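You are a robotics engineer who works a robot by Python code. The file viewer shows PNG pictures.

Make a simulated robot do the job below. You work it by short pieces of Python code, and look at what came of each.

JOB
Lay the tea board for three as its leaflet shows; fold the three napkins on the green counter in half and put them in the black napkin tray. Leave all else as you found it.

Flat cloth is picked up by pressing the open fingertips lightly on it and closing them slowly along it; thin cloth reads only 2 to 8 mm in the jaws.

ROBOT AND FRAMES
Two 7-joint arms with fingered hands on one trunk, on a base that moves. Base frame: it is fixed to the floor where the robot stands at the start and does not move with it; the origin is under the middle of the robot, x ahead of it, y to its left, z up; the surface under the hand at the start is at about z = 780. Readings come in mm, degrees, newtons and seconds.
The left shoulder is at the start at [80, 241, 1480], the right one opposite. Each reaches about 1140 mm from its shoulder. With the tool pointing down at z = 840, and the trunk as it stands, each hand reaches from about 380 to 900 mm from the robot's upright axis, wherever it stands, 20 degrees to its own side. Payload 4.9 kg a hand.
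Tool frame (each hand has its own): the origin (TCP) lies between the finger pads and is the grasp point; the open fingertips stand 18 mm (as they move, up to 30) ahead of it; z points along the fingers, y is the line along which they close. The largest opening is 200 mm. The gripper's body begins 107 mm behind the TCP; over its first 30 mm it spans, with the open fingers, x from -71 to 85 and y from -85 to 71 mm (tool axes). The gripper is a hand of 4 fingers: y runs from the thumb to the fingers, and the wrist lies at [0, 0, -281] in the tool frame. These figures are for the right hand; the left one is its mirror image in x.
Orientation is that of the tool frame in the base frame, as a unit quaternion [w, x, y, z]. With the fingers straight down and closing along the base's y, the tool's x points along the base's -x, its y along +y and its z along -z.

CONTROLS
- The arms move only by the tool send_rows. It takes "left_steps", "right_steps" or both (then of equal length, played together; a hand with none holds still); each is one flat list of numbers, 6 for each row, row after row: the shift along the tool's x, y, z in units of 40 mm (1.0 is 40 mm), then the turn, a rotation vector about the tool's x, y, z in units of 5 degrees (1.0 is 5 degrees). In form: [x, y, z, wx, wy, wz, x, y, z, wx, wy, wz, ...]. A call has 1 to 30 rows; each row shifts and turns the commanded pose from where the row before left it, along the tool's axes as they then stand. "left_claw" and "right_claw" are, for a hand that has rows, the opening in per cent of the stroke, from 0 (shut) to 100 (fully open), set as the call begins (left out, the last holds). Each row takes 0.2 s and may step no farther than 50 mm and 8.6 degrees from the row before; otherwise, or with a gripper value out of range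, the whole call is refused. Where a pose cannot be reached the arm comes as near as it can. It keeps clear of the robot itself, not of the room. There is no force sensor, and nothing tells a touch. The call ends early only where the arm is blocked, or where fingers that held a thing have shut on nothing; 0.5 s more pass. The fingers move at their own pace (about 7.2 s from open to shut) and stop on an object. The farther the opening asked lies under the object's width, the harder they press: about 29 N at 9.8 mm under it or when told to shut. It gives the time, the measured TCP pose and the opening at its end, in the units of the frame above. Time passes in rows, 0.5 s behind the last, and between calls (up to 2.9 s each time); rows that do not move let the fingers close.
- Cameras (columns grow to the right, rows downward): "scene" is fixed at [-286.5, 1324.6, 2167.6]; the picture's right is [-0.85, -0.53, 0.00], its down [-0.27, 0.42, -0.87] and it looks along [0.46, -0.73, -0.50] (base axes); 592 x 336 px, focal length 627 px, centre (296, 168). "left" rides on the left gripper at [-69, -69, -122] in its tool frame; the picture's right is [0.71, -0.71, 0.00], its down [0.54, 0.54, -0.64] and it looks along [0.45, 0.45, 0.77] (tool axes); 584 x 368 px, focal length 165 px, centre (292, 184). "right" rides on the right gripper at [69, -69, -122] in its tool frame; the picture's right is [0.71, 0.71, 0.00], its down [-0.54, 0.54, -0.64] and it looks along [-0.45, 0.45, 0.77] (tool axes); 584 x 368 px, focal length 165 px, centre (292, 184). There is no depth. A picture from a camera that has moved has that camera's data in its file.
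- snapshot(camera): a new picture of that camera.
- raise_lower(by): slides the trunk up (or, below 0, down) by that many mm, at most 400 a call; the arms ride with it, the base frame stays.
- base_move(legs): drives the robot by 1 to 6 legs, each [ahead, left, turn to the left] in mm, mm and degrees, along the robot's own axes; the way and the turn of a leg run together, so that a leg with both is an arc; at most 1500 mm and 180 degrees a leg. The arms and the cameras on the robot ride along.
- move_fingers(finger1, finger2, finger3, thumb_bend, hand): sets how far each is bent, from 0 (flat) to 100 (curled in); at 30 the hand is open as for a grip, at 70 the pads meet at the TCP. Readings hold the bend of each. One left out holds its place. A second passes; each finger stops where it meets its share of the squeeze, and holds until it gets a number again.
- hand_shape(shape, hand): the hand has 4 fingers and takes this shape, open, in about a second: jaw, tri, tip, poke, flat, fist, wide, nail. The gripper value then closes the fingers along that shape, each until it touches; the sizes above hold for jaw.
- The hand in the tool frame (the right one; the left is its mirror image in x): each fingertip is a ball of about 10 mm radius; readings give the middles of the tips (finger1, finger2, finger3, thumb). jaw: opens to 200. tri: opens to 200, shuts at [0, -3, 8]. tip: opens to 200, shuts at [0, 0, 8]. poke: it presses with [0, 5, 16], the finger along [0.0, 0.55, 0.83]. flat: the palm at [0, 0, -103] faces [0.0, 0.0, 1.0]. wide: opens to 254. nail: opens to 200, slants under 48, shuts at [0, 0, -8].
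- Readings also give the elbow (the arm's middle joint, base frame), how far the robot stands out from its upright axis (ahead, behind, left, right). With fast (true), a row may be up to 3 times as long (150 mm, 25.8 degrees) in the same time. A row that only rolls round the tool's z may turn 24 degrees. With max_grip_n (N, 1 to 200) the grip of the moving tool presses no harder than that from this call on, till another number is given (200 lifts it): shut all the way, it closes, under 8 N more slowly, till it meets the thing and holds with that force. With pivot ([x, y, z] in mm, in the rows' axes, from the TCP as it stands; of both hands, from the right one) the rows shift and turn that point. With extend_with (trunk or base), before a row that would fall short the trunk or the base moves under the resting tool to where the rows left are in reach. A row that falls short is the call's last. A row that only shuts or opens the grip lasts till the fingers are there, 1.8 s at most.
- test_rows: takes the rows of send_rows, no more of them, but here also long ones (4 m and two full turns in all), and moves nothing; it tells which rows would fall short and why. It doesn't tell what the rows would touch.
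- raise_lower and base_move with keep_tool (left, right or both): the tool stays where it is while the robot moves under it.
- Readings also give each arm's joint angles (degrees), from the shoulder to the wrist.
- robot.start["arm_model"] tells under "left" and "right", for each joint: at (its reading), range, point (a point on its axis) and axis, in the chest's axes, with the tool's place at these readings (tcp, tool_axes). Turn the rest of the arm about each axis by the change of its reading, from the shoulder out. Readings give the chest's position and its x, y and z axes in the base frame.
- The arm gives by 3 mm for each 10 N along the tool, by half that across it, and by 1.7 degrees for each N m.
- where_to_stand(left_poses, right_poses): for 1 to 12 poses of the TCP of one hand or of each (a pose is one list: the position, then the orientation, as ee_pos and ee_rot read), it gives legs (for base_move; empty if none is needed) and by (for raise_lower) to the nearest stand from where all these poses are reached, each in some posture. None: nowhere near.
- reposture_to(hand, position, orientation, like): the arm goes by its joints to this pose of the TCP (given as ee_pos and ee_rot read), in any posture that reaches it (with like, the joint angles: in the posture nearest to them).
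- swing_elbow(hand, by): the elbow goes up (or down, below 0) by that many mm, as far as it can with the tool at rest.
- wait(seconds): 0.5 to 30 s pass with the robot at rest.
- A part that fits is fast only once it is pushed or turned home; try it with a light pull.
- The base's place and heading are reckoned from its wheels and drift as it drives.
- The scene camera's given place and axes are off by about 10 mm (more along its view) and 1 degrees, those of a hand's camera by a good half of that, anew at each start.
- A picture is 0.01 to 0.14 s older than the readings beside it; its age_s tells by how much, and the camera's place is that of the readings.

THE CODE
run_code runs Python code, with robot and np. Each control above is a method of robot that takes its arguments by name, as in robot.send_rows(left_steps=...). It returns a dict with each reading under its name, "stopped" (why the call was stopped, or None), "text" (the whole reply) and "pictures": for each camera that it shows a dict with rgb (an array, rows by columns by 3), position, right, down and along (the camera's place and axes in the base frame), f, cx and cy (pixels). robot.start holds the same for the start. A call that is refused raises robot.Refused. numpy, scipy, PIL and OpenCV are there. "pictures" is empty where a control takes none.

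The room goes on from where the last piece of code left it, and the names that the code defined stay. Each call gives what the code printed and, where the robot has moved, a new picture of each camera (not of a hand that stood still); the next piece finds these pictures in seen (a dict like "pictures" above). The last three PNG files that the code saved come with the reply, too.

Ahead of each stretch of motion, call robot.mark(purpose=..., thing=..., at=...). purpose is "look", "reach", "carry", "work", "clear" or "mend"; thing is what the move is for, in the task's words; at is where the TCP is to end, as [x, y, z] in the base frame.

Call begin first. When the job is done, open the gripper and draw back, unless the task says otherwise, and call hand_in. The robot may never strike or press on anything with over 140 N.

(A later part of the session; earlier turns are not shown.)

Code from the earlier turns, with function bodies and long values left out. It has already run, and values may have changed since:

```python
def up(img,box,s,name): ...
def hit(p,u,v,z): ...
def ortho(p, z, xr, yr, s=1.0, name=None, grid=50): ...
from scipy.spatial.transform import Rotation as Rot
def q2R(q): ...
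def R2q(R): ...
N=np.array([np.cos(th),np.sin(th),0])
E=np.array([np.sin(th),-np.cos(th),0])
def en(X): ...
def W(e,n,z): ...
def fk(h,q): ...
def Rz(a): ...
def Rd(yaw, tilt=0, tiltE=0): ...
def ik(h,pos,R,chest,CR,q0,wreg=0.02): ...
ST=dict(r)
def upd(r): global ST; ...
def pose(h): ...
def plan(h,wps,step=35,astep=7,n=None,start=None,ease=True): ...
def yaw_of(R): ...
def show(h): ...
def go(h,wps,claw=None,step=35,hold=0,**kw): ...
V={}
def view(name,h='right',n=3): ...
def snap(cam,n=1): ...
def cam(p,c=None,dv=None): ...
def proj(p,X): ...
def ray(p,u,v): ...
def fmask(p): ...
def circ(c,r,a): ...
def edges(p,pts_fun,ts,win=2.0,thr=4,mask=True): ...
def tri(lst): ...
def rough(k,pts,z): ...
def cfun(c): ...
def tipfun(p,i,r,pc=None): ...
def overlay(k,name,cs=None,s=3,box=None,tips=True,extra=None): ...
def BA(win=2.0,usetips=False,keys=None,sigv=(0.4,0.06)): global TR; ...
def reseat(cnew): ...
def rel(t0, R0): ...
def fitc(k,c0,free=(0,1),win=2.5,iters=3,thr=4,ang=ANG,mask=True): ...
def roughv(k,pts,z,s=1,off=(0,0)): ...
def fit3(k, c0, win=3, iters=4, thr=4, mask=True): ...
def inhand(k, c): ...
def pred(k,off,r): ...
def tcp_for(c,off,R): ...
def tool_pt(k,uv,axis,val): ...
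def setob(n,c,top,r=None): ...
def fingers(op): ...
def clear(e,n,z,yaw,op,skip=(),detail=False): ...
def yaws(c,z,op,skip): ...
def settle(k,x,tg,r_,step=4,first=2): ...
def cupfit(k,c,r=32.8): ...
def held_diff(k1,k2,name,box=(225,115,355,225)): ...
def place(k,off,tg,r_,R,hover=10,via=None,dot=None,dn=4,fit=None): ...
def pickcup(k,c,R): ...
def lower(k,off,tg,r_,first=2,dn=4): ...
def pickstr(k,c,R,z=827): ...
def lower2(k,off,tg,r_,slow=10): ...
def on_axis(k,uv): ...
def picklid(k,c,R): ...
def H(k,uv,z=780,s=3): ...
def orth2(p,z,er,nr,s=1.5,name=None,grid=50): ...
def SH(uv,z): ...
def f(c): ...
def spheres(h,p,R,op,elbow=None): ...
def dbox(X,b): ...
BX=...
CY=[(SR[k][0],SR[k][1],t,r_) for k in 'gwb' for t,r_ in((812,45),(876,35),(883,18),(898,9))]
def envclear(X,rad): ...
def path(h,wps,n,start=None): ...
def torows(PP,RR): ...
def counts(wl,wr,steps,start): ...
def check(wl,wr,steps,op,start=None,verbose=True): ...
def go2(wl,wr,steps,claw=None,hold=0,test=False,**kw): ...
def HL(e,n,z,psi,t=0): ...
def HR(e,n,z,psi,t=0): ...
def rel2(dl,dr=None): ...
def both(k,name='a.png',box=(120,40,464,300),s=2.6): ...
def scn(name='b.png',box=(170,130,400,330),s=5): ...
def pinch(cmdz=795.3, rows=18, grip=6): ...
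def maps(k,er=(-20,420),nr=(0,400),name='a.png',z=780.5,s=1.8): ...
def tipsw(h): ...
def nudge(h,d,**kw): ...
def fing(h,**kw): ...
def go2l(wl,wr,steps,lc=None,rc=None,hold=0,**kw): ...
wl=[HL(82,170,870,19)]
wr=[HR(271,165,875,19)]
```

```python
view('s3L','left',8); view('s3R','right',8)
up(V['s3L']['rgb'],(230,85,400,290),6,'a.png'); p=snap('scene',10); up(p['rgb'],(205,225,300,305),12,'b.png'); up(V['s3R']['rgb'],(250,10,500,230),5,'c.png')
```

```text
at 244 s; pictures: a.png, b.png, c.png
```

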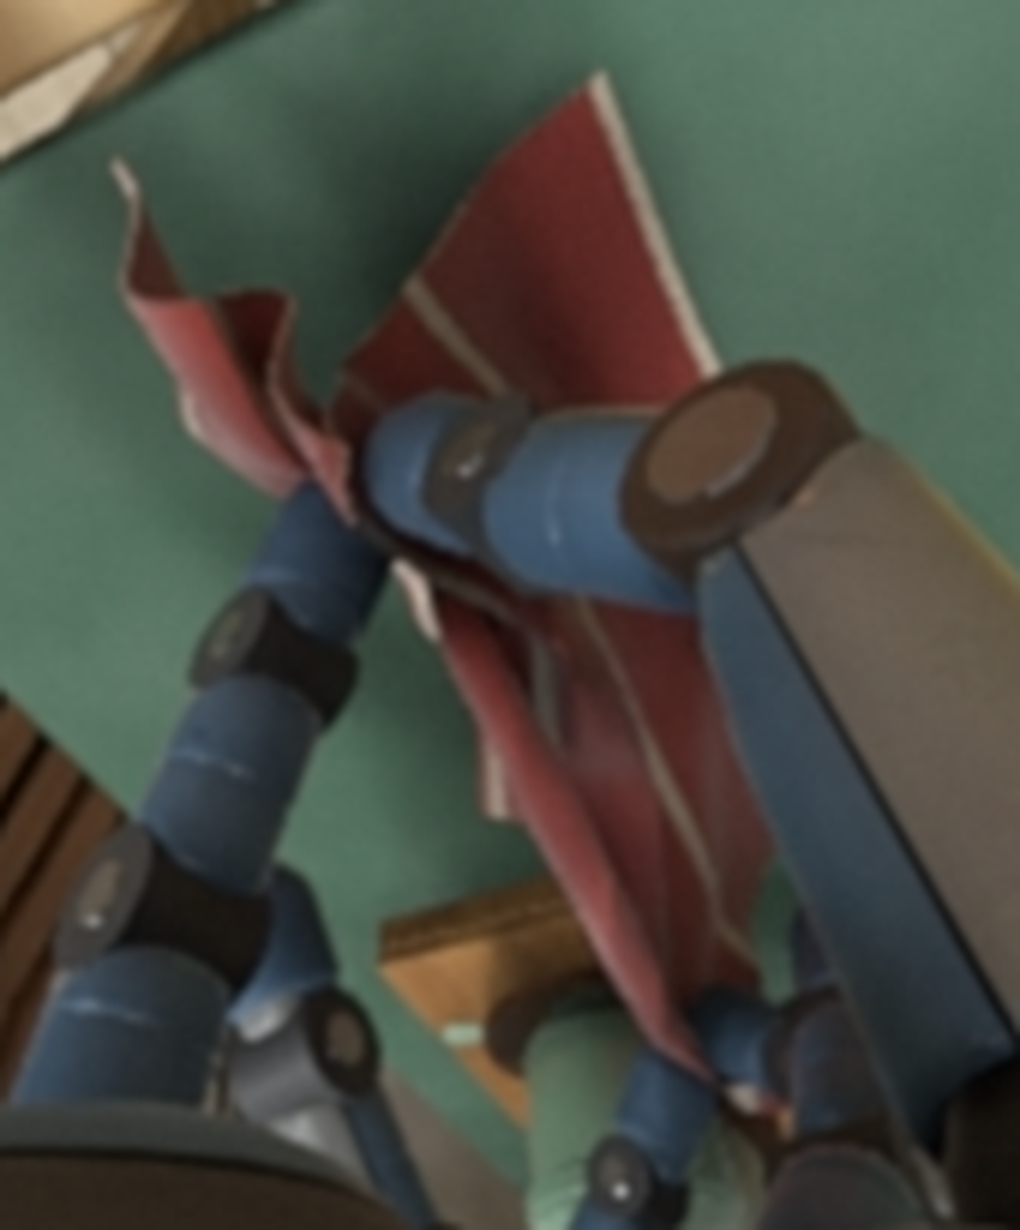

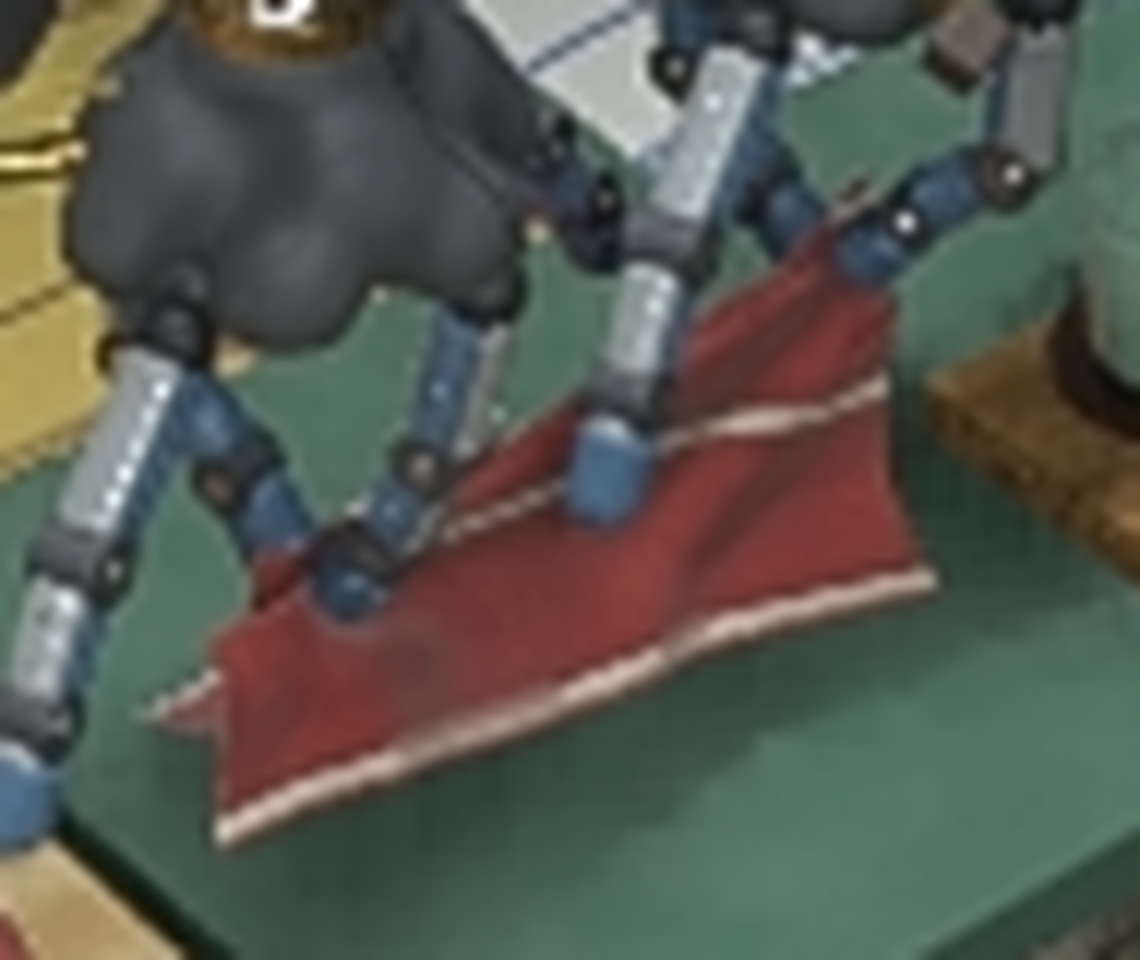

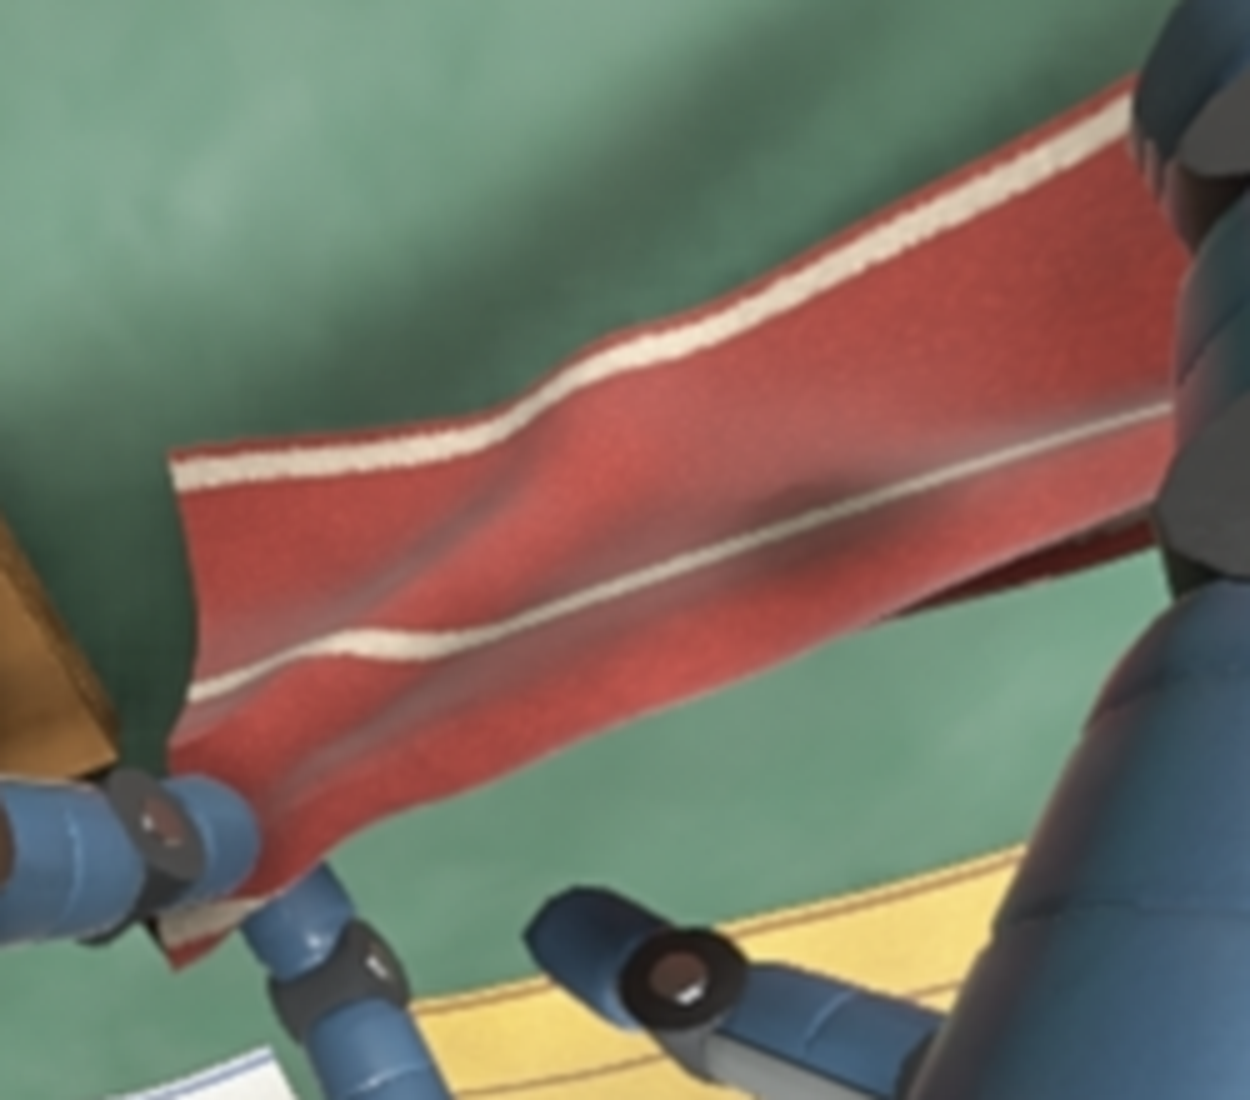

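```python
p['h']='scene'; V['s3S']=p
def T3(lst):
    A=np.zeros((3,3));b=np.zeros(3); ls=[]
    for k,uv in lst:
        q=cam(V[k]); d=ray(q,uv[0],uv[1]); M=np.eye(3)-np.outer(d,d); A+=M; b+=M@q['position']; ls.append((M,q['position']))
    X=np.linalg.solve(A,b); return np.round(en(X),1),[round(float(np.linalg.norm(M@(X-o))),1) for M,o in ls]
L=lambda x,y:('s3L',(230+x/6,85+y/6)); S=lambda x,y:('s3S',(205+x/12,225+y/12)); Rr_=lambda x,y:('s3R',(250+x/5,10+y/5))
print('NL',T3([L(115,158),S(220,845)]))
print('FL',T3([L(600,70),S(140,715)]))
print('bend',T3([L(128,295),S(212,640)]))
print('NR',T3([Rr_(168,448),S(938,590)]), T3([Rr_(168,448),L(485,815)]))
print('NRq',T3([Rr_(188,695),S(888,380)]))
print('topR',T3([Rr_(178,968),S(865,180)]))
print(tipsw('left'),tipsw('right'))
for nm,(x,y) in dict(FL=(600,70),q=(410,285),m=(345,375),c=(325,410)).items():
    print(nm,[np.round(H('s3L',(230+x/6,85+y/6),z,1),0).tolist() for z in(781,800,820,840,860)])
```

```text
NL (array([ 26.4, 147.5, 806.5]), [0.2, 0.2])
FL (array([ 57.6, 229.7, 782. ]), [0.3, 0.3])
bend (array([ 34.2, 158.7, 864.2]), [1.4, 1.4])
NR (array([259.8, 124.5, 779.5]), [0.2, 0.2]) (array([259.7, 124.1, 779.3]), [0.4, 0.4])
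NRq (array([271.7, 160.1, 827.8]), [0.3, 0.3])
topR (array([287. , 187.8, 876.6]), [1.2, 1.2])
[[-52.1 124.9 877. ]
 [ 83.1 164.9 857.4]
 [212.1 215.9 877.1]
 [ 77.  182.3 860.5]] [[139.4 118.2 884.9]
 [264.3 182.8 866.1]
 [402.7 212.1 885.9]
 [271.1 165.8 875.4]]
FL [[58.0, 230.0, 781.0], [53.0, 228.0, 800.0], [47.0, 226.0, 820.0], [42.0, 224.0, 840.0], [36.0, 223.0, 860.0]]
q [[80.0, 180.0, 781.0], [73.0, 183.0, 800.0], [65.0, 186.0, 820.0], [57.0, 189.0, 840.0], [49.0, 192.0, 860.0]]
m [[93.0, 157.0, 781.0], [84.0, 162.0, 800.0], [75.0, 168.0, 820.0], [66.0, 173.0, 840.0], [57.0, 178.0, 860.0]]
c [[99.0, 149.0, 781.0], [90.0, 155.0, 800.0], [80.0, 161.0, 820.0], [71.0, 167.0, 840.0], [61.0, 173.0, 860.0]]
at 244 s; pictures: none, as the robot has not moved
```

```python
def HT(h,e,n,z,psi,t=0):
    u=np.cos(np.radians(psi))*E+np.sin(np.radians(psi))*N
    return (W(e,n,z),Rot.from_rotvec(u*np.radians(t)).as_matrix()@Rd((90 if h=='left' else -90)+psi))
wl=[HT('left',92,108,855,39),HT('left',95,102,828,39,3),HT('left',96,110,802,39,6)]
wr=[HT('right',272,165,865,40),HT('right',273,165,850,40),HT('right',273,165,838,40)]
check(wl,wr,[15,12,10],0)
check([HT('left',114,88,803,39,6)],[wr[-1]],[5],50,start={'left':wl[-1],'right':wr[-1]})
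check([HT('left',104,78,803,34,6)],[wr[-1]],[5],50,start={'left':wl[-1],'right':wr[-1]})
check([HT('left',100,75,803,30,6)],[wr[-1]],[5],50,start={'left':wl[-1],'right':wr[-1]})
```

```text
rows [5, 3, 3] {'hands': (-0.1, 11), ('right', 'stack'): (4.6, 11)} {'left': [77.0, 64.0, -133.0, 116.0, 38.0, -70.0, -81.0], 'right': [9.0, 50.0, -96.0, 88.0, 50.0, -84.0, 44.0]}
rows [6] {('right', 'board'): (22.4, 6), ('right', 'stack'): (-1.8, 6), 'hands': (-3.5, 6)} {'left': [79.0, 61.0, -134.0, 119.0, 35.0, -73.0, -80.0], 'right': [9.0, 50.0, -96.0, 88.0, 50.0, -84.0, 44.0]}
rows [7] {('right', 'board'): (22.4, 7), ('right', 'stack'): (-1.8, 7), 'hands': (-10.1, 7)} {'left': [80.0, 64.0, -136.0, 120.0, 35.0, -71.0, -84.0], 'right': [9.0, 50.0, -96.0, 88.0, 50.0, -84.0, 44.0]}
rows [8] {('right', 'board'): (22.4, 8), ('right', 'stack'): (-1.8, 8), 'hands': (-14.5, 8)} {'left': [79.0, 65.0, -137.0, 120.0, 35.0, -69.0, -87.0], 'right': [9.0, 50.0, -96.0, 88.0, 50.0, -84.0, 44.0]}
at 244 s; pictures: none, as the robot has not moved
```

```python
def clr(L_,R_,opl,opr):
    a=spheres('left',L_[0],L_[1],opl); b=spheres('right',R_[0],R_[1],opr)
    D=np.linalg.norm(a[0][:,None]-b[0][None],axis=2)-a[1][:,None]-b[1][None]
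    da=envclear(*a); db=envclear(*b)
    return D.min(),min(da.values()),min(db.values()),min(db,key=db.get)
print(BX,CY)
res=[]
for pl_ in range(-20,70,5):
  for pr_ in range(-20,70,5):
    for rz in (830,850):
      for (re,rn) in((271,165),(262,180),(255,200)):
        out=[]
        for (e,n,op) in((re-181,108,0),(re-176,80,50),(re-181,110,76)):
            c=clr(HT('left',e,n,800,pl_),HT('right',re,rn,rz,pr_),op,0); out.append(min(c[0],c[1]+3,c[2]))
        res.append((round(min(out),1),pl_,pr_,rz,re,rn,np.round(out).tolist()))
res.sort(reverse=True)
for r in res[:15]: print(r)
for r in [r for r in res if r[4]==271][:15]: print(r)
```

```text
{'shelf': (265, 745, 414, 640, 1090, 1400), 'brL': (285, 305, 520, 640, 1010, 1095), 'brR': (700, 725, 520, 640, 1010, 1095), 'board': (303, 644, 58, 186, 700, 798), 'trN': (609, 921, 333, 341, 700, 809), 'trF': (609, 921, 516, 525, 700, 809), 'trL': (609, 617, 333, 525, 700, 809), 'trR': (912, 921, 333, 525, 700, 809), 'wall': (-500, 1500, 622, 700, 700, 2000), 'sock': (-160, -10, 50, 335, 700, 792)} [(np.float64(362.3), np.float64(128.2), 812, 45), (np.float64(362.3), np.float64(128.2), 876, 35), (np.float64(362.3), np.float64(128.2), 883, 18), (np.float64(362.3), np.float64(128.2), 898, 9), (np.float64(474.2), np.float64(126.7), 812, 45), (np.float64(474.2), np.float64(126.7), 876, 35), (np.float64(474.2), np.float64(126.7), 883, 18), (np.float64(474.2), np.float64(126.7), 898, 9), (np.float64(582.3), np.float64(125.5), 812, 45), (np.float64(582.3), np.float64(125.5), 876, 35), (np.float64(582.3), np.float64(125.5), 883, 18), (np.float64(582.3), np.float64(125.5), 898, 9)]
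(np.float64(27.9), 50, 65, 850, 255, 200, [28.0, 28.0, 28.0])
(np.float64(27.9), 45, 65, 850, 255, 200, [28.0, 28.0, 28.0])
(np.float64(27.9), 40, 65, 850, 255, 200, [28.0, 28.0, 28.0])
(np.float64(27.7), 55, 65, 850, 255, 200, [28.0, 28.0, 28.0])
(np.float64(27.1), 45, 60, 850, 255, 200, [27.0, 27.0, 27.0])
(np.float64(27.1), 40, 60, 850, 255, 200, [27.0, 27.0, 27.0])
(np.float64(23.9), 60, 65, 850, 255, 200, [28.0, 28.0, 24.0])
(np.float64(23.8), 35, 65, 850, 255, 200, [25.0, 28.0, 24.0])
(np.float64(23.8), 35, 60, 850, 255, 200, [25.0, 25.0, 24.0])
(np.float64(23.1), 50, 60, 850, 255, 200, [27.0, 27.0, 23.0])
(np.float64(22.8), 45, 55, 850, 255, 200, [27.0, 27.0, 23.0])
(np.float64(21.8), 40, 55, 850, 255, 200, [27.0, 22.0, 27.0])
(np.float64(21.3), 65, 65, 850, 255, 200, [28.0, 25.0, 21.0])
(np.float64(18.5), 45, 50, 850, 255, 200, [23.0, 19.0, 20.0])
(np.float64(18.0), 65, 65, 830, 255, 200, [18.0, 18.0, 18.0])
(np.float64(9.2), 35, 45, 850, 271, 165, [9.0, 9.0, 9.0])
(np.float64(9.2), 30, 45, 850, 271, 165, [9.0, 9.0, 9.0])
(np.float64(8.1), 35, 40, 850, 271, 165, [10.0, 8.0, 8.0])
(np.float64(6.8), 40, 50, 850, 271, 165, [7.0, 7.0, 7.0])
(np.float64(6.8), 35, 50, 850, 271, 165, [7.0, 7.0, 7.0])
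(np.float64(6.8), 30, 50, 850, 271, 165, [7.0, 7.0, 7.0])
(np.float64(6.8), 25, 50, 850, 271, 165, [7.0, 7.0, 7.0])
(np.float64(6.8), 20, 50, 850, 271, 165, [7.0, 7.0, 7.0])
(np.float64(6.8), 10, 0, 850, 271, 165, [7.0, 7.0, 7.0])
(np.float64(6.8), 5, 0, 850, 271, 165, [7.0, 7.0, 7.0])
(np.float64(6.3), 0, 0, 850, 271, 165, [7.0, 6.0, 7.0])
(np.float64(5.6), 5, 5, 850, 271, 165, [8.0, 10.0, 6.0])
(np.float64(5.4), -20, 20, 830, 271, 165, [13.0, 5.0, 11.0])
(np.float64(5.3), 60, 20, 830, 271, 165, [6.0, 5.0, 13.0])
(np.float64(5.2), 25, 45, 850, 271, 165, [9.0, 5.0, 9.0])
at 244 s; pictures: none, as the robot has not moved
```

```python
res=[]
for pl_ in range(25,60,5):
  for pr_ in range(30,66,5):
    for rz in (835,845,855):
      for (re,rn) in((268,175),(264,185),(260,195)):
        pp=np.array([re-9*np.sin(np.radians(pr_)),rn+9*np.cos(np.radians(pr_)),rz-6]); n0=112
        e0=pp[0]-np.sqrt(192**2-(pp[1]-n0)**2-(pp[2]-792)**2)
        v=np.array([np.sin(np.radians(25)),-np.cos(np.radians(25))])
        out=[]
        for (e,n,op) in((e0,n0,0),(e0+35*v[0],n0+35*v[1],50),(e0,n0+3,76)):
            c=clr(HT('left',e,n,800,pl_),HT('right',re,rn,rz,pr_),op,0); out.append(min(c[0],c[1]+3,c[2]))
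        res.append((round(float(min(out)),1),pl_,pr_,rz,re,rn,round(e0),np.round(out).tolist()))
res.sort(reverse=True)
for r in res[:20]: print(r)
for r in [r for r in res if r[4]==268][:6]: print(r)
```

```text
(25.4, 40, 65, 855, 260, 195, 90, [25.0, 25.0, 25.0])
(25.3, 45, 65, 855, 260, 195, 90, [25.0, 25.0, 25.0])
(21.2, 50, 65, 855, 260, 195, 90, [25.0, 21.0, 21.0])
(20.3, 35, 65, 855, 260, 195, 90, [22.0, 22.0, 20.0])
(19.3, 50, 65, 845, 260, 195, 87, [19.0, 19.0, 19.0])
(19.3, 45, 65, 845, 260, 195, 87, [19.0, 19.0, 19.0])
(19.3, 40, 65, 845, 260, 195, 87, [19.0, 19.0, 19.0])
(19.3, 35, 65, 845, 260, 195, 87, [19.0, 19.0, 19.0])
(18.5, 40, 60, 855, 260, 195, 91, [25.0, 18.0, 22.0])
(18.5, 40, 60, 845, 260, 195, 88, [19.0, 19.0, 19.0])
(18.2, 50, 65, 855, 264, 185, 89, [18.0, 18.0, 18.0])
(18.2, 45, 65, 855, 264, 185, 89, [18.0, 18.0, 18.0])
(18.2, 40, 65, 855, 264, 185, 89, [18.0, 18.0, 18.0])
(18.2, 35, 65, 855, 264, 185, 89, [18.0, 18.0, 18.0])
(17.9, 45, 60, 855, 264, 185, 90, [18.0, 18.0, 18.0])
(17.9, 40, 60, 855, 264, 185, 90, [18.0, 18.0, 18.0])
(17.9, 35, 60, 855, 264, 185, 90, [18.0, 18.0, 18.0])
(17.2, 45, 60, 845, 260, 195, 88, [19.0, 19.0, 17.0])
(17.1, 55, 65, 845, 260, 195, 87, [19.0, 17.0, 19.0])
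(15.7, 45, 60, 855, 260, 195, 91, [25.0, 18.0, 16.0])
(12.3, 40, 55, 855, 268, 175, 90, [12.0, 12.0, 12.0])
(12.3, 35, 55, 855, 268, 175, 90, [12.0, 12.0, 12.0])
(12.3, 30, 55, 855, 268, 175, 90, [12.0, 12.0, 12.0])
(11.9, 45, 55, 855, 268, 175, 90, [12.0, 12.0, 12.0])
(11.7, 50, 60, 855, 268, 175, 90, [12.0, 12.0, 12.0])
(11.7, 45, 60, 855, 268, 175, 90, [12.0, 12.0, 12.0])
at 244 s; pictures: none, as the robot has not moved
```

```python
def check(wl,wr,steps,op,start=None,verbose=True):
    op=op if isinstance(op,tuple) else (op,op); op=dict(left=op[0],right=op[1])
    start=start or {h:pose(h) for h in('left','right')}; n=counts(wl,wr,steps,start)
    T={'left':path('left',wl,n,start['left']),'right':path('right',wr,n,start['right'])}
    ch=np.array(ST['chest position']); CRr=np.array(ST['chest axes']).T; q={h:np.array(ST[h+'_joint angles']) for h in T}
    worst={}; ds=[]
    for i in range(len(T['left'][0])):
        sp={}
        for h in T:
            q[h],err,el=ik(h,T[h][0][i],T[h][1][i],ch,CRr,q[h]); sp[h]=spheres(h,T[h][0][i],T[h][1][i],op[h],el)
            d=envclear(*sp[h]); d['reach']=25 if err<2 else -err
            for k,v in d.items():
                if v<worst.get((h,k),(25,))[0]: worst[(h,k)]=(round(float(v),1),i)
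        D=np.linalg.norm(sp['left'][0][:,None]-sp['right'][0][None],axis=2)-sp['left'][1][:,None]-sp['right'][1][None]
        ds.append(int(round(D.min())))
    if verbose: print('rows',n,worst,'hands',ds,{h:np.round(v).tolist() for h,v in q.items()})
    return T
wl=[HT('left',90,112,856,36),HT('left',91,104,828,38,3),HT('left',91,112,802,38,6)]
wr=[HT('right',262,190,872,52),HT('right',261,194,862,56),HT('right',260,195,850,57)]
check(wl,wr,[15,12,10],0)
check([HT('left',104,82,803,38,6)],[wr[-1]],[5],(50,0),start={'left':wl[-1],'right':wr[-1]})
print(go2(wl,wr,[15,12,10],test=True))
```

```text
rows [5, 3, 3] {('right', 'stack'): (21.5, 11)} hands [16, 15, 13, 11, 11, 12, 16, 19, 23, 24, 22, 18] {'left': [77.0, 64.0, -133.0, 116.0, 39.0, -70.0, -82.0], 'right': [6.0, 54.0, -95.0, 84.0, 54.0, -82.0, 26.0]}
rows [7] {('right', 'stack'): (21.5, 7)} hands [18, 17, 16, 16, 13, 9, 6, 2] {'left': [80.0, 62.0, -135.0, 119.0, 35.0, -72.0, -81.0], 'right': [6.0, 53.0, -95.0, 84.0, 54.0, -82.0, 25.0]}
every row is in reach
left fingertips at the last pose, as now bent (base frame): [[639.0, 195.0, 811.0], [686.0, 63.0, 791.0], [741.0, -65.0, 810.0], [703.0, 69.0, 796.0]]
right fingertips at the last pose, as now bent (base frame): [[632.0, -14.0, 861.0], [736.0, -109.0, 841.0], [813.0, -228.0, 860.0], [723.0, -120.0, 850.0]]
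at 244 s; pictures: scene
```

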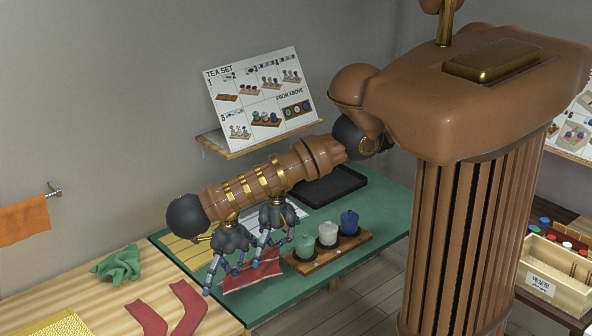

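```python
robot.mark(purpose='mend',thing='red napkin',at=[float(x) for x in wl[-1][0]])
go2l(wl,wr,[15,12,10])
print(tipsw('left'))
both('s4','a.png'); maps('s4',name='c.png'); p=scn('b.png')
```

```text
left t 247.0 enz [ 91.2 112.2 802.6] yaw 128.1 zaxis [-0.062, 0.082, -0.995] open 126.4 q [77.8, 64.4, -132.9, 115.8, 38.6, -69.1, -82.7] stopped None
right t 247.0 enz [259.7 194.8 850.5] yaw -33.2 zaxis [-0.004, 0.003, -1.0] open 125.6 q [5.2, 54.1, -95.5, 84.0, 54.1, -81.7, 26.7] stopped None
[[-18.8  24.6 811.9]
 [ 93.5 107.  792.4]
 [201.8 196.6 811.8]
 [ 83.5 122.4 797. ]]
at 247 s; pictures: scene, right, left, a.png, c.png, b.png
```

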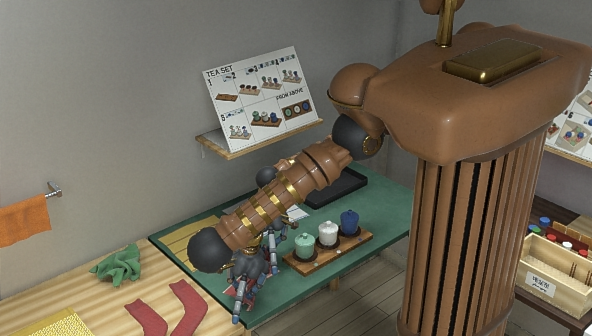

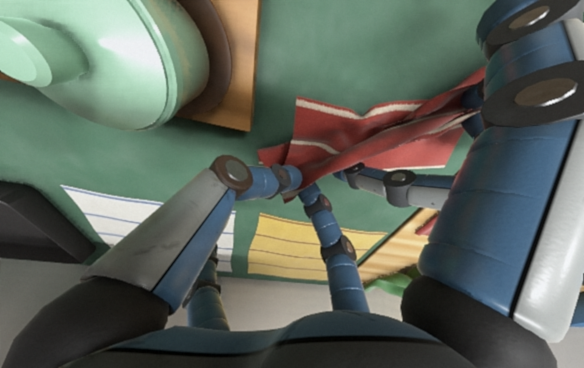

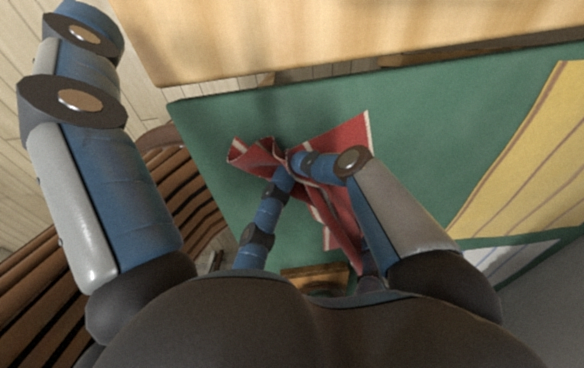

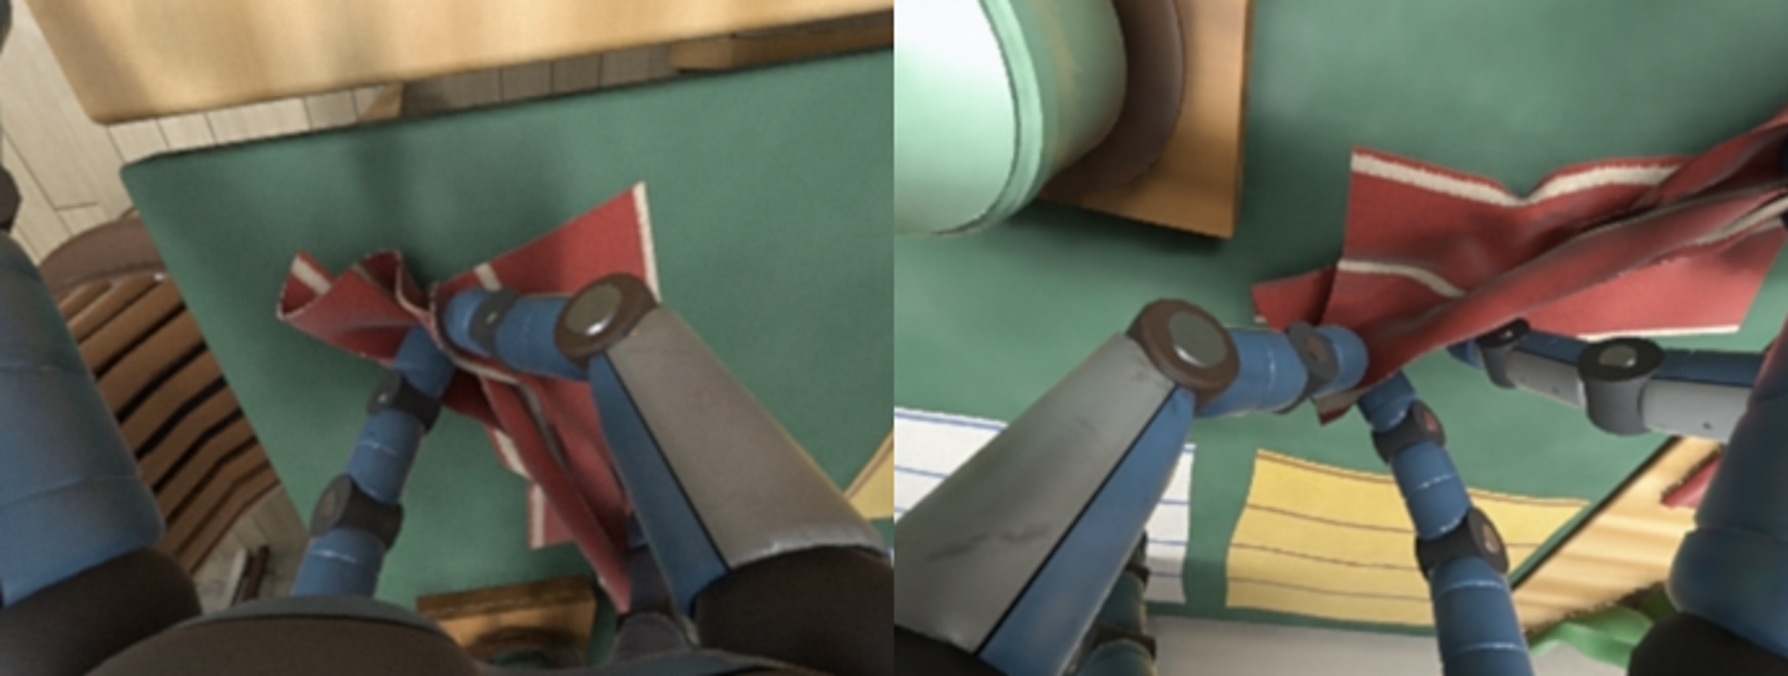

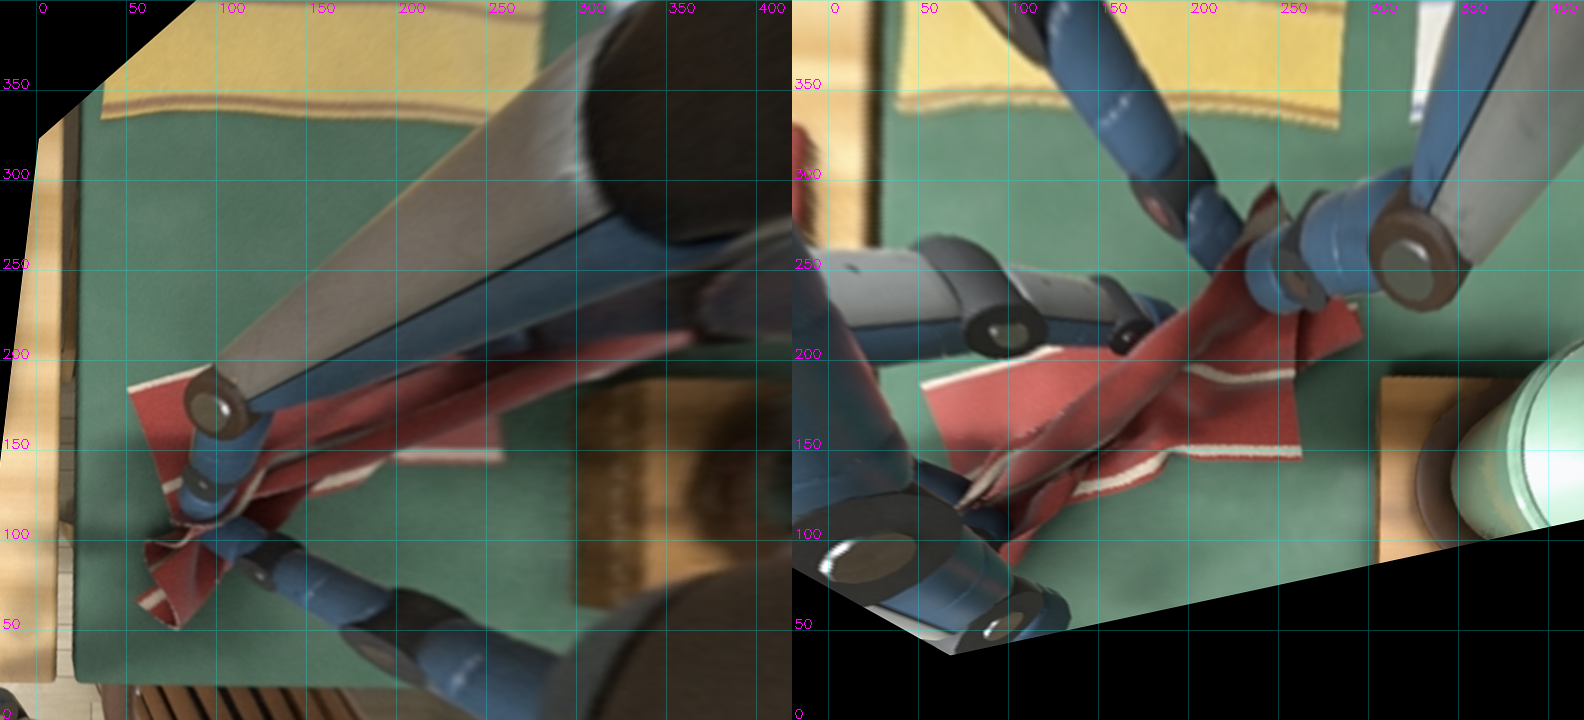

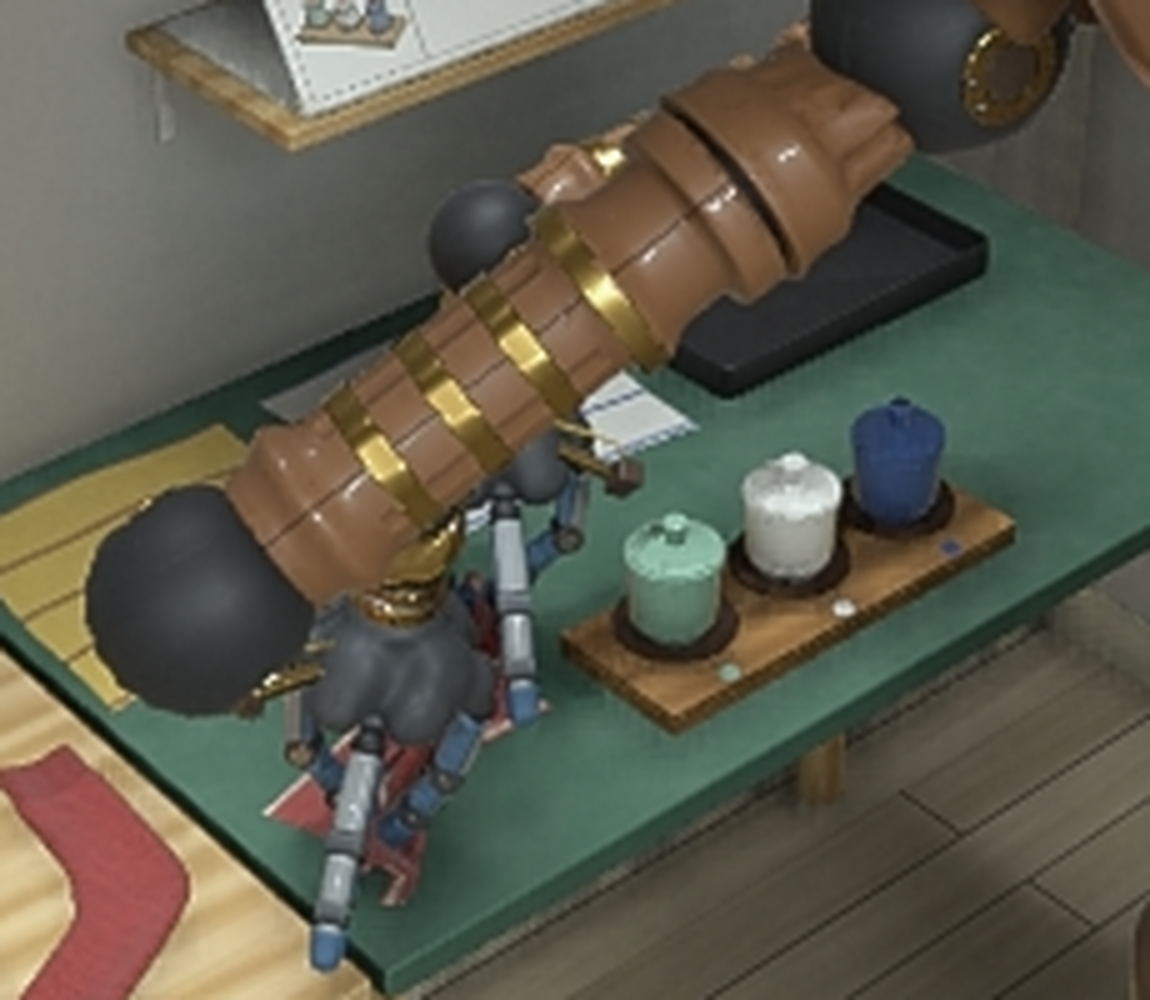

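```python
def pair(e,n,z,psi,t,de=189,dn=-6,dz=0):
    return HL(e,n,z,psi,t),HR(e+de,n+dn*np.cos(np.radians(t)),z+dz+dn*np.sin(np.radians(t)),psi,t)
P=[(HL(86,150,868,30,0),HR(266,190,885,38,0)),pair(85,240,945,19,8),pair(350,280,958,19,22),pair(640,330,955,19,36),pair(673,430,945,19,46),pair(673,485,915,19,50)]
wl=[a for a,b in P]; wr=[b for a,b in P]; stp=[20,28,36,36,28,16]
check(wl,wr,stp,0)
P2=[pair(673,492,885,19,50),pair(673,455,868,19,40),pair(673,415,846,19,25),pair(673,390,822,19,12)]
check([a for a,b in P2],[b for a,b in P2],[12]*4,0,start={'left':wl[-1],'right':wr[-1]})
```

```text
rows [4, 5, 8, 9, 4, 4] {('right', 'stack'): (21.6, 0), ('left', 'shelf'): (19.0, 32)} hands [18, 17, 14, 13, 14, 14, 14, 14, 16, 17, 17, 17, 17, 17, 17, 17, 17, 17, 17, 17, 17, 17, 17, 17, 17, 17, 17, 17, 17, 17, 17, 17, 17, 17, 17] {'left': [-16.0, 62.0, -98.0, 50.0, 16.0, -62.0, -64.0], 'right': [71.0, 60.0, -111.0, 88.0, 16.0, -32.0, 39.0]}
rows [3, 4, 4, 3] {('left', 'shelf'): (24.3, 0), ('right', 'trN'): (4.2, 14), ('left', 'trN'): (13.0, 14)} hands [17, 17, 17, 17, 17, 17, 17, 17, 17, 17, 17, 17, 17, 17, 17] {'left': [-25.0, 63.0, -91.0, 28.0, 65.0, -60.0, -100.0], 'right': [63.0, 60.0, -105.0, 78.0, 57.0, -60.0, 7.0]}
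at 247 s; pictures: none, as the robot has not moved
```

```python
P=[(HL(86,150,868,30,0),HR(266,190,885,38,0)),pair(85,240,945,19,8),pair(350,280,958,19,22),pair(620,320,955,19,35),pair(673,400,945,19,44)]
wl=[a for a,b in P]; wr=[b for a,b in P]; stp=[20,28,36,36,26]
check(wl,wr,stp,0)
print(go2(wl,wr,stp,test=True))
robot.mark(purpose='carry',thing='red napkin',at=[float(x) for x in W(673,390,822)])
go2l(wl,wr,stp)
both('s5','a.png',box=(60,20,524,340),s=1.9); p=scn('b.png',box=(220,110,420,280))
```

```text
rows [4, 5, 8, 8, 4] {('right', 'stack'): (21.6, 0)} hands [18, 17, 14, 13, 14, 14, 14, 14, 16, 17, 17, 17, 17, 17, 17, 17, 17, 17, 17, 17, 17, 17, 17, 17, 17, 17, 17, 17, 17, 17] {'left': [-9.0, 63.0, -98.0, 71.0, 20.0, -76.0, -64.0], 'right': [79.0, 67.0, -117.0, 103.0, 22.0, -40.0, 39.0]}
every row is in reach
left fingertips at the last pose, as now bent (base frame): [[800.0, -437.0, 918.0], [802.0, -577.0, 930.0], [788.0, -709.0, 980.0], [814.0, -575.0, 945.0]]
right fingertips at the last pose, as now bent (base frame): [[743.0, -617.0, 917.0], [763.0, -755.0, 947.0], [730.0, -889.0, 980.0], [744.0, -755.0, 942.0]]
left t 254.0 enz [673.1 400.7 941.5] yaw 104.0 zaxis [-0.003, 0.696, -0.718] open 126.4 q [-7.4, 61.9, -97.1, 73.0, 18.8, -76.8, -64.5] stopped None
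right t 254.0 enz [862.3 396.5 940.8] yaw -75.9 zaxis [0.001, 0.69, -0.724] open 125.6 q [79.1, 66.7, -116.0, 105.2, 21.6, -42.3, 38.5] stopped None
at 259 s; pictures: scene, right, left, a.png, b.png
```

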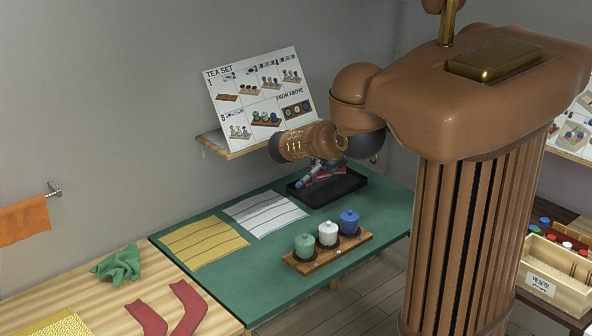

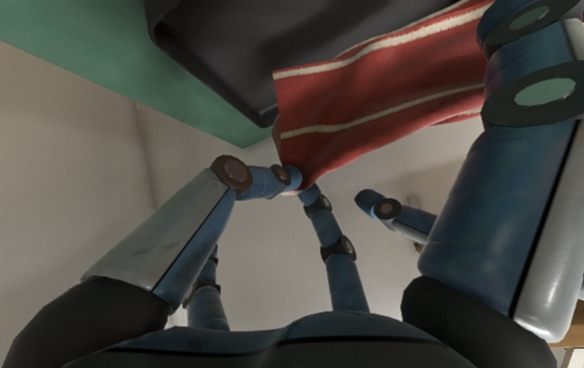

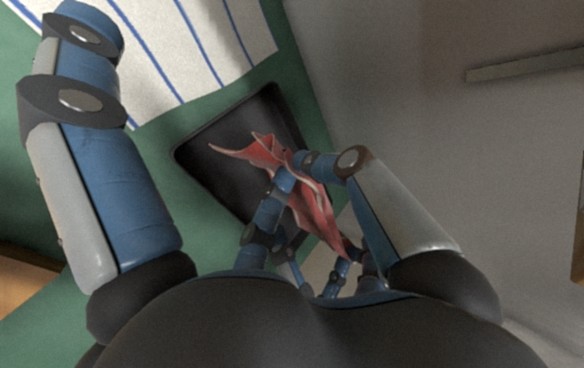

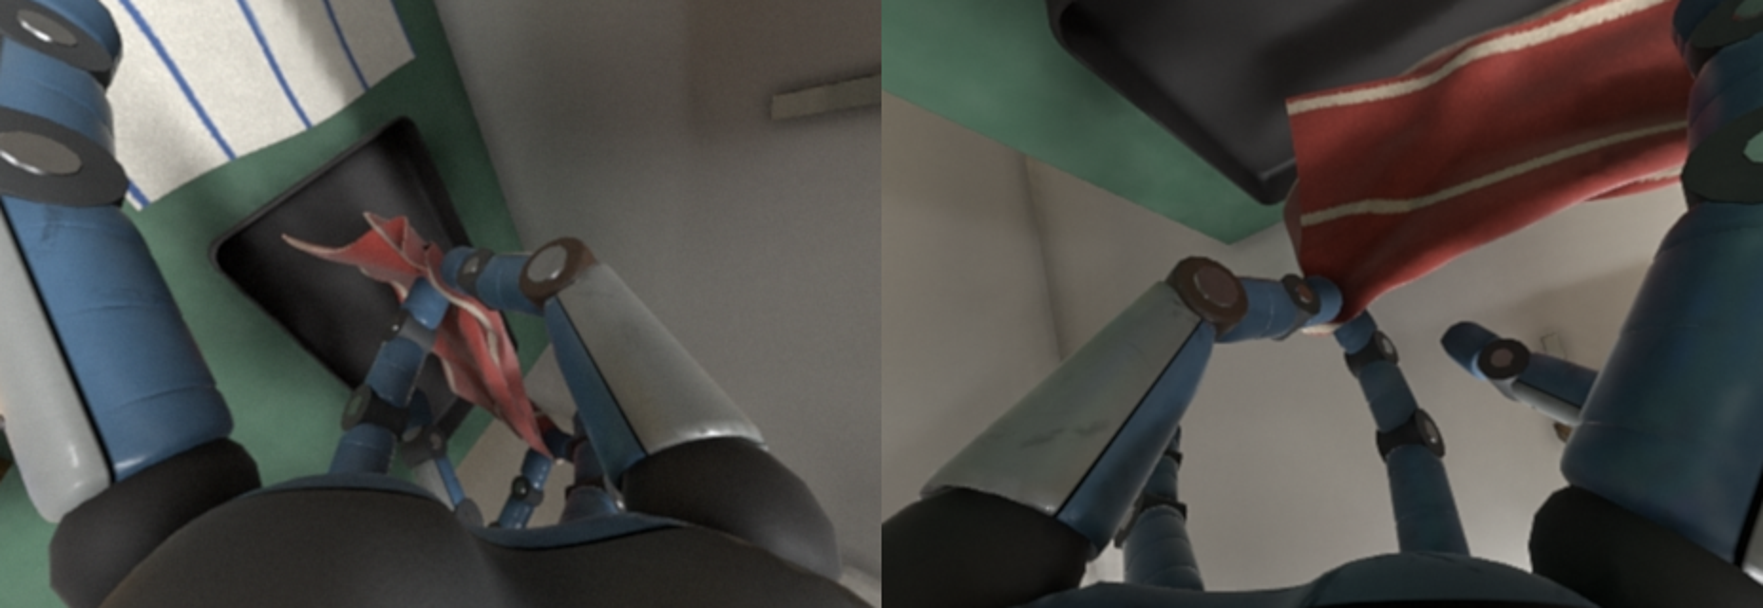

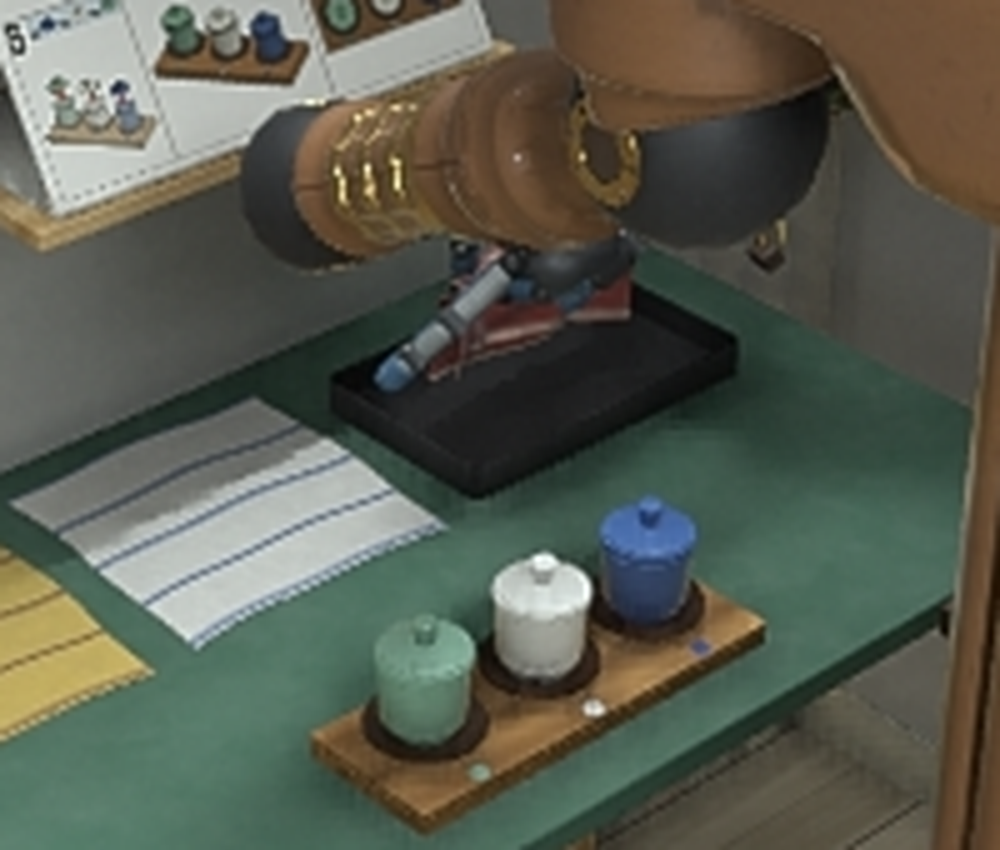

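```python
p=snap('scene',8); p['h']='scene'; V['s5S']=p
L=lambda x,y:('s5L',(60+x/1.9,20+y/1.9)); Rr_=lambda x,y:('s5R',(60+(x-881.5)/1.9,20+y/1.9)); S=lambda x,y:('s5S',(220+x/5,110+y/5))
for nm,(k,uv) in dict(trNL=L(208,255),trFL=L(412,113),trNR=Rr_(1045,25),trFR=Rr_(1275,208)).items(): print(nm,np.round(H(k,uv,809,1)))
print('NL',T3([L(282,235),S(455,382)]),'FL',T3([L(365,212),S(428,378)]),'NR',T3([Rr_(1287,99),S(632,320)]))
print(tipsw('left'),tipsw('right'))
maps('s5',er=(540,980),nr=(280,600),name='c.png',z=809,s=2)
```

```text
trNL [614. 339. 809.]
trFL [616. 527. 809.]
trNR [917. 338. 809.]
trFR [914. 532. 809.]
NL (array([620.9, 372.2, 871.5]), [0.0, 0.0]) FL (array([646.7, 431.3, 838.2]), [0.3, 0.3]) NR (array([846.1, 396.8, 833.3]), [3.5, 3.5])
[[540.1 360.8 917. ]
 [675.5 403.5 929.3]
 [805.  426.5 978.5]
 [669.  414.5 944.2]] [[730.3 355.8 915.6]
 [855.3 415.4 946.3]
 [993.8 422.8 980.6]
 [862.1 396.7 941.3]]
at 266 s; pictures: c.png
```

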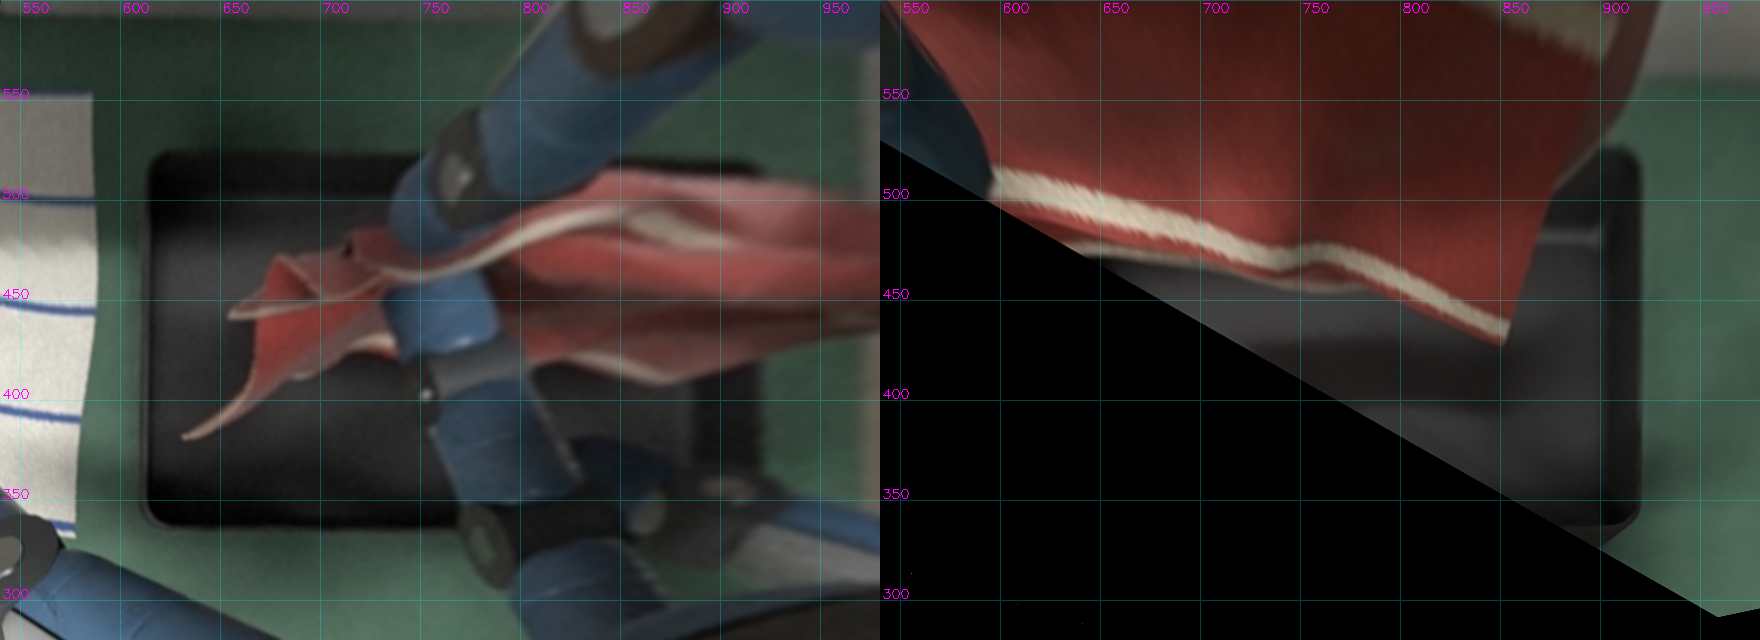

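```python
def poff(h): 
    t=np.array(ST[h+'_fingertips']); return (t[1]+t[3])/2
def PP(h,e,n,z,psi,t,off=None):
    p,R=HT(h,e,n,z,psi,t); return (p-R@(poff(h) if off is None else off),R)
def pr2(e,n,z,psi,t,de=187,dn=0,dz=0): return PP('left',e,n,z,psi,t),PP('right',e+de,n+dn,z+dz,psi,t)
P=[pr2(684,345,922,19,32),pr2(684,338,885,19,28),pr2(684,378,856,19,28,dn=1),pr2(684,422,828,19,28,dn=3,dz=-2),pr2(684,457,807,19,28,dn=5,dz=-4)]
wl=[a for a,b in P]; wr=[b for a,b in P]; stp=[18,13,12,11,9]
BX.update(trN=(611,921,336,343,700,809),trF=(611,921,519,527,700,809),trL=(611,618,336,527,700,809),trR=(913,921,336,527,700,809))
check(wl,wr,stp,0)
print(go2(wl,wr,stp,test=True))
```

```text
rows [4, 3, 5, 5, 5] {('right', 'trN'): (12.0, 20), ('right', 'trR'): (0.9, 22), ('left', 'trN'): (20.6, 20), ('left', 'reach'): (-24.5, 22), ('left', 'trF'): (21.0, 22)} hands [16, 13, 11, 8, 6, 7, 7, 7, 7, 8, 8, 8, 8, 8, 8, 8, 8, 9, 9, 9, 9, 10, 10] {'left': [-37.0, 61.0, -82.0, 11.0, 44.0, -53.0, -95.0], 'right': [56.0, 71.0, -124.0, 68.0, 80.0, -24.0, 4.0]}
left hand would fall short: row 18, 19, 20, 21, 22 (row 18: the arm is stretched; short by 4.0 mm and 0.0 degrees; the last pose is in reach with the trunk moved by -100.0 mm; with extend_with the robot looks for a place from which the rows are in reach)
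left fingertips at the last pose, as now bent (base frame): [[835.0, -462.0, 823.0], [843.0, -602.0, 802.0], [846.0, -741.0, 822.0], [859.0, -602.0, 813.0]]
right fingertips at the last pose, as now bent (base frame): [[783.0, -643.0, 812.0], [813.0, -782.0, 803.0], [794.0, -923.0, 812.0], [794.0, -783.0, 803.0]]
at 269 s; pictures: scene
```

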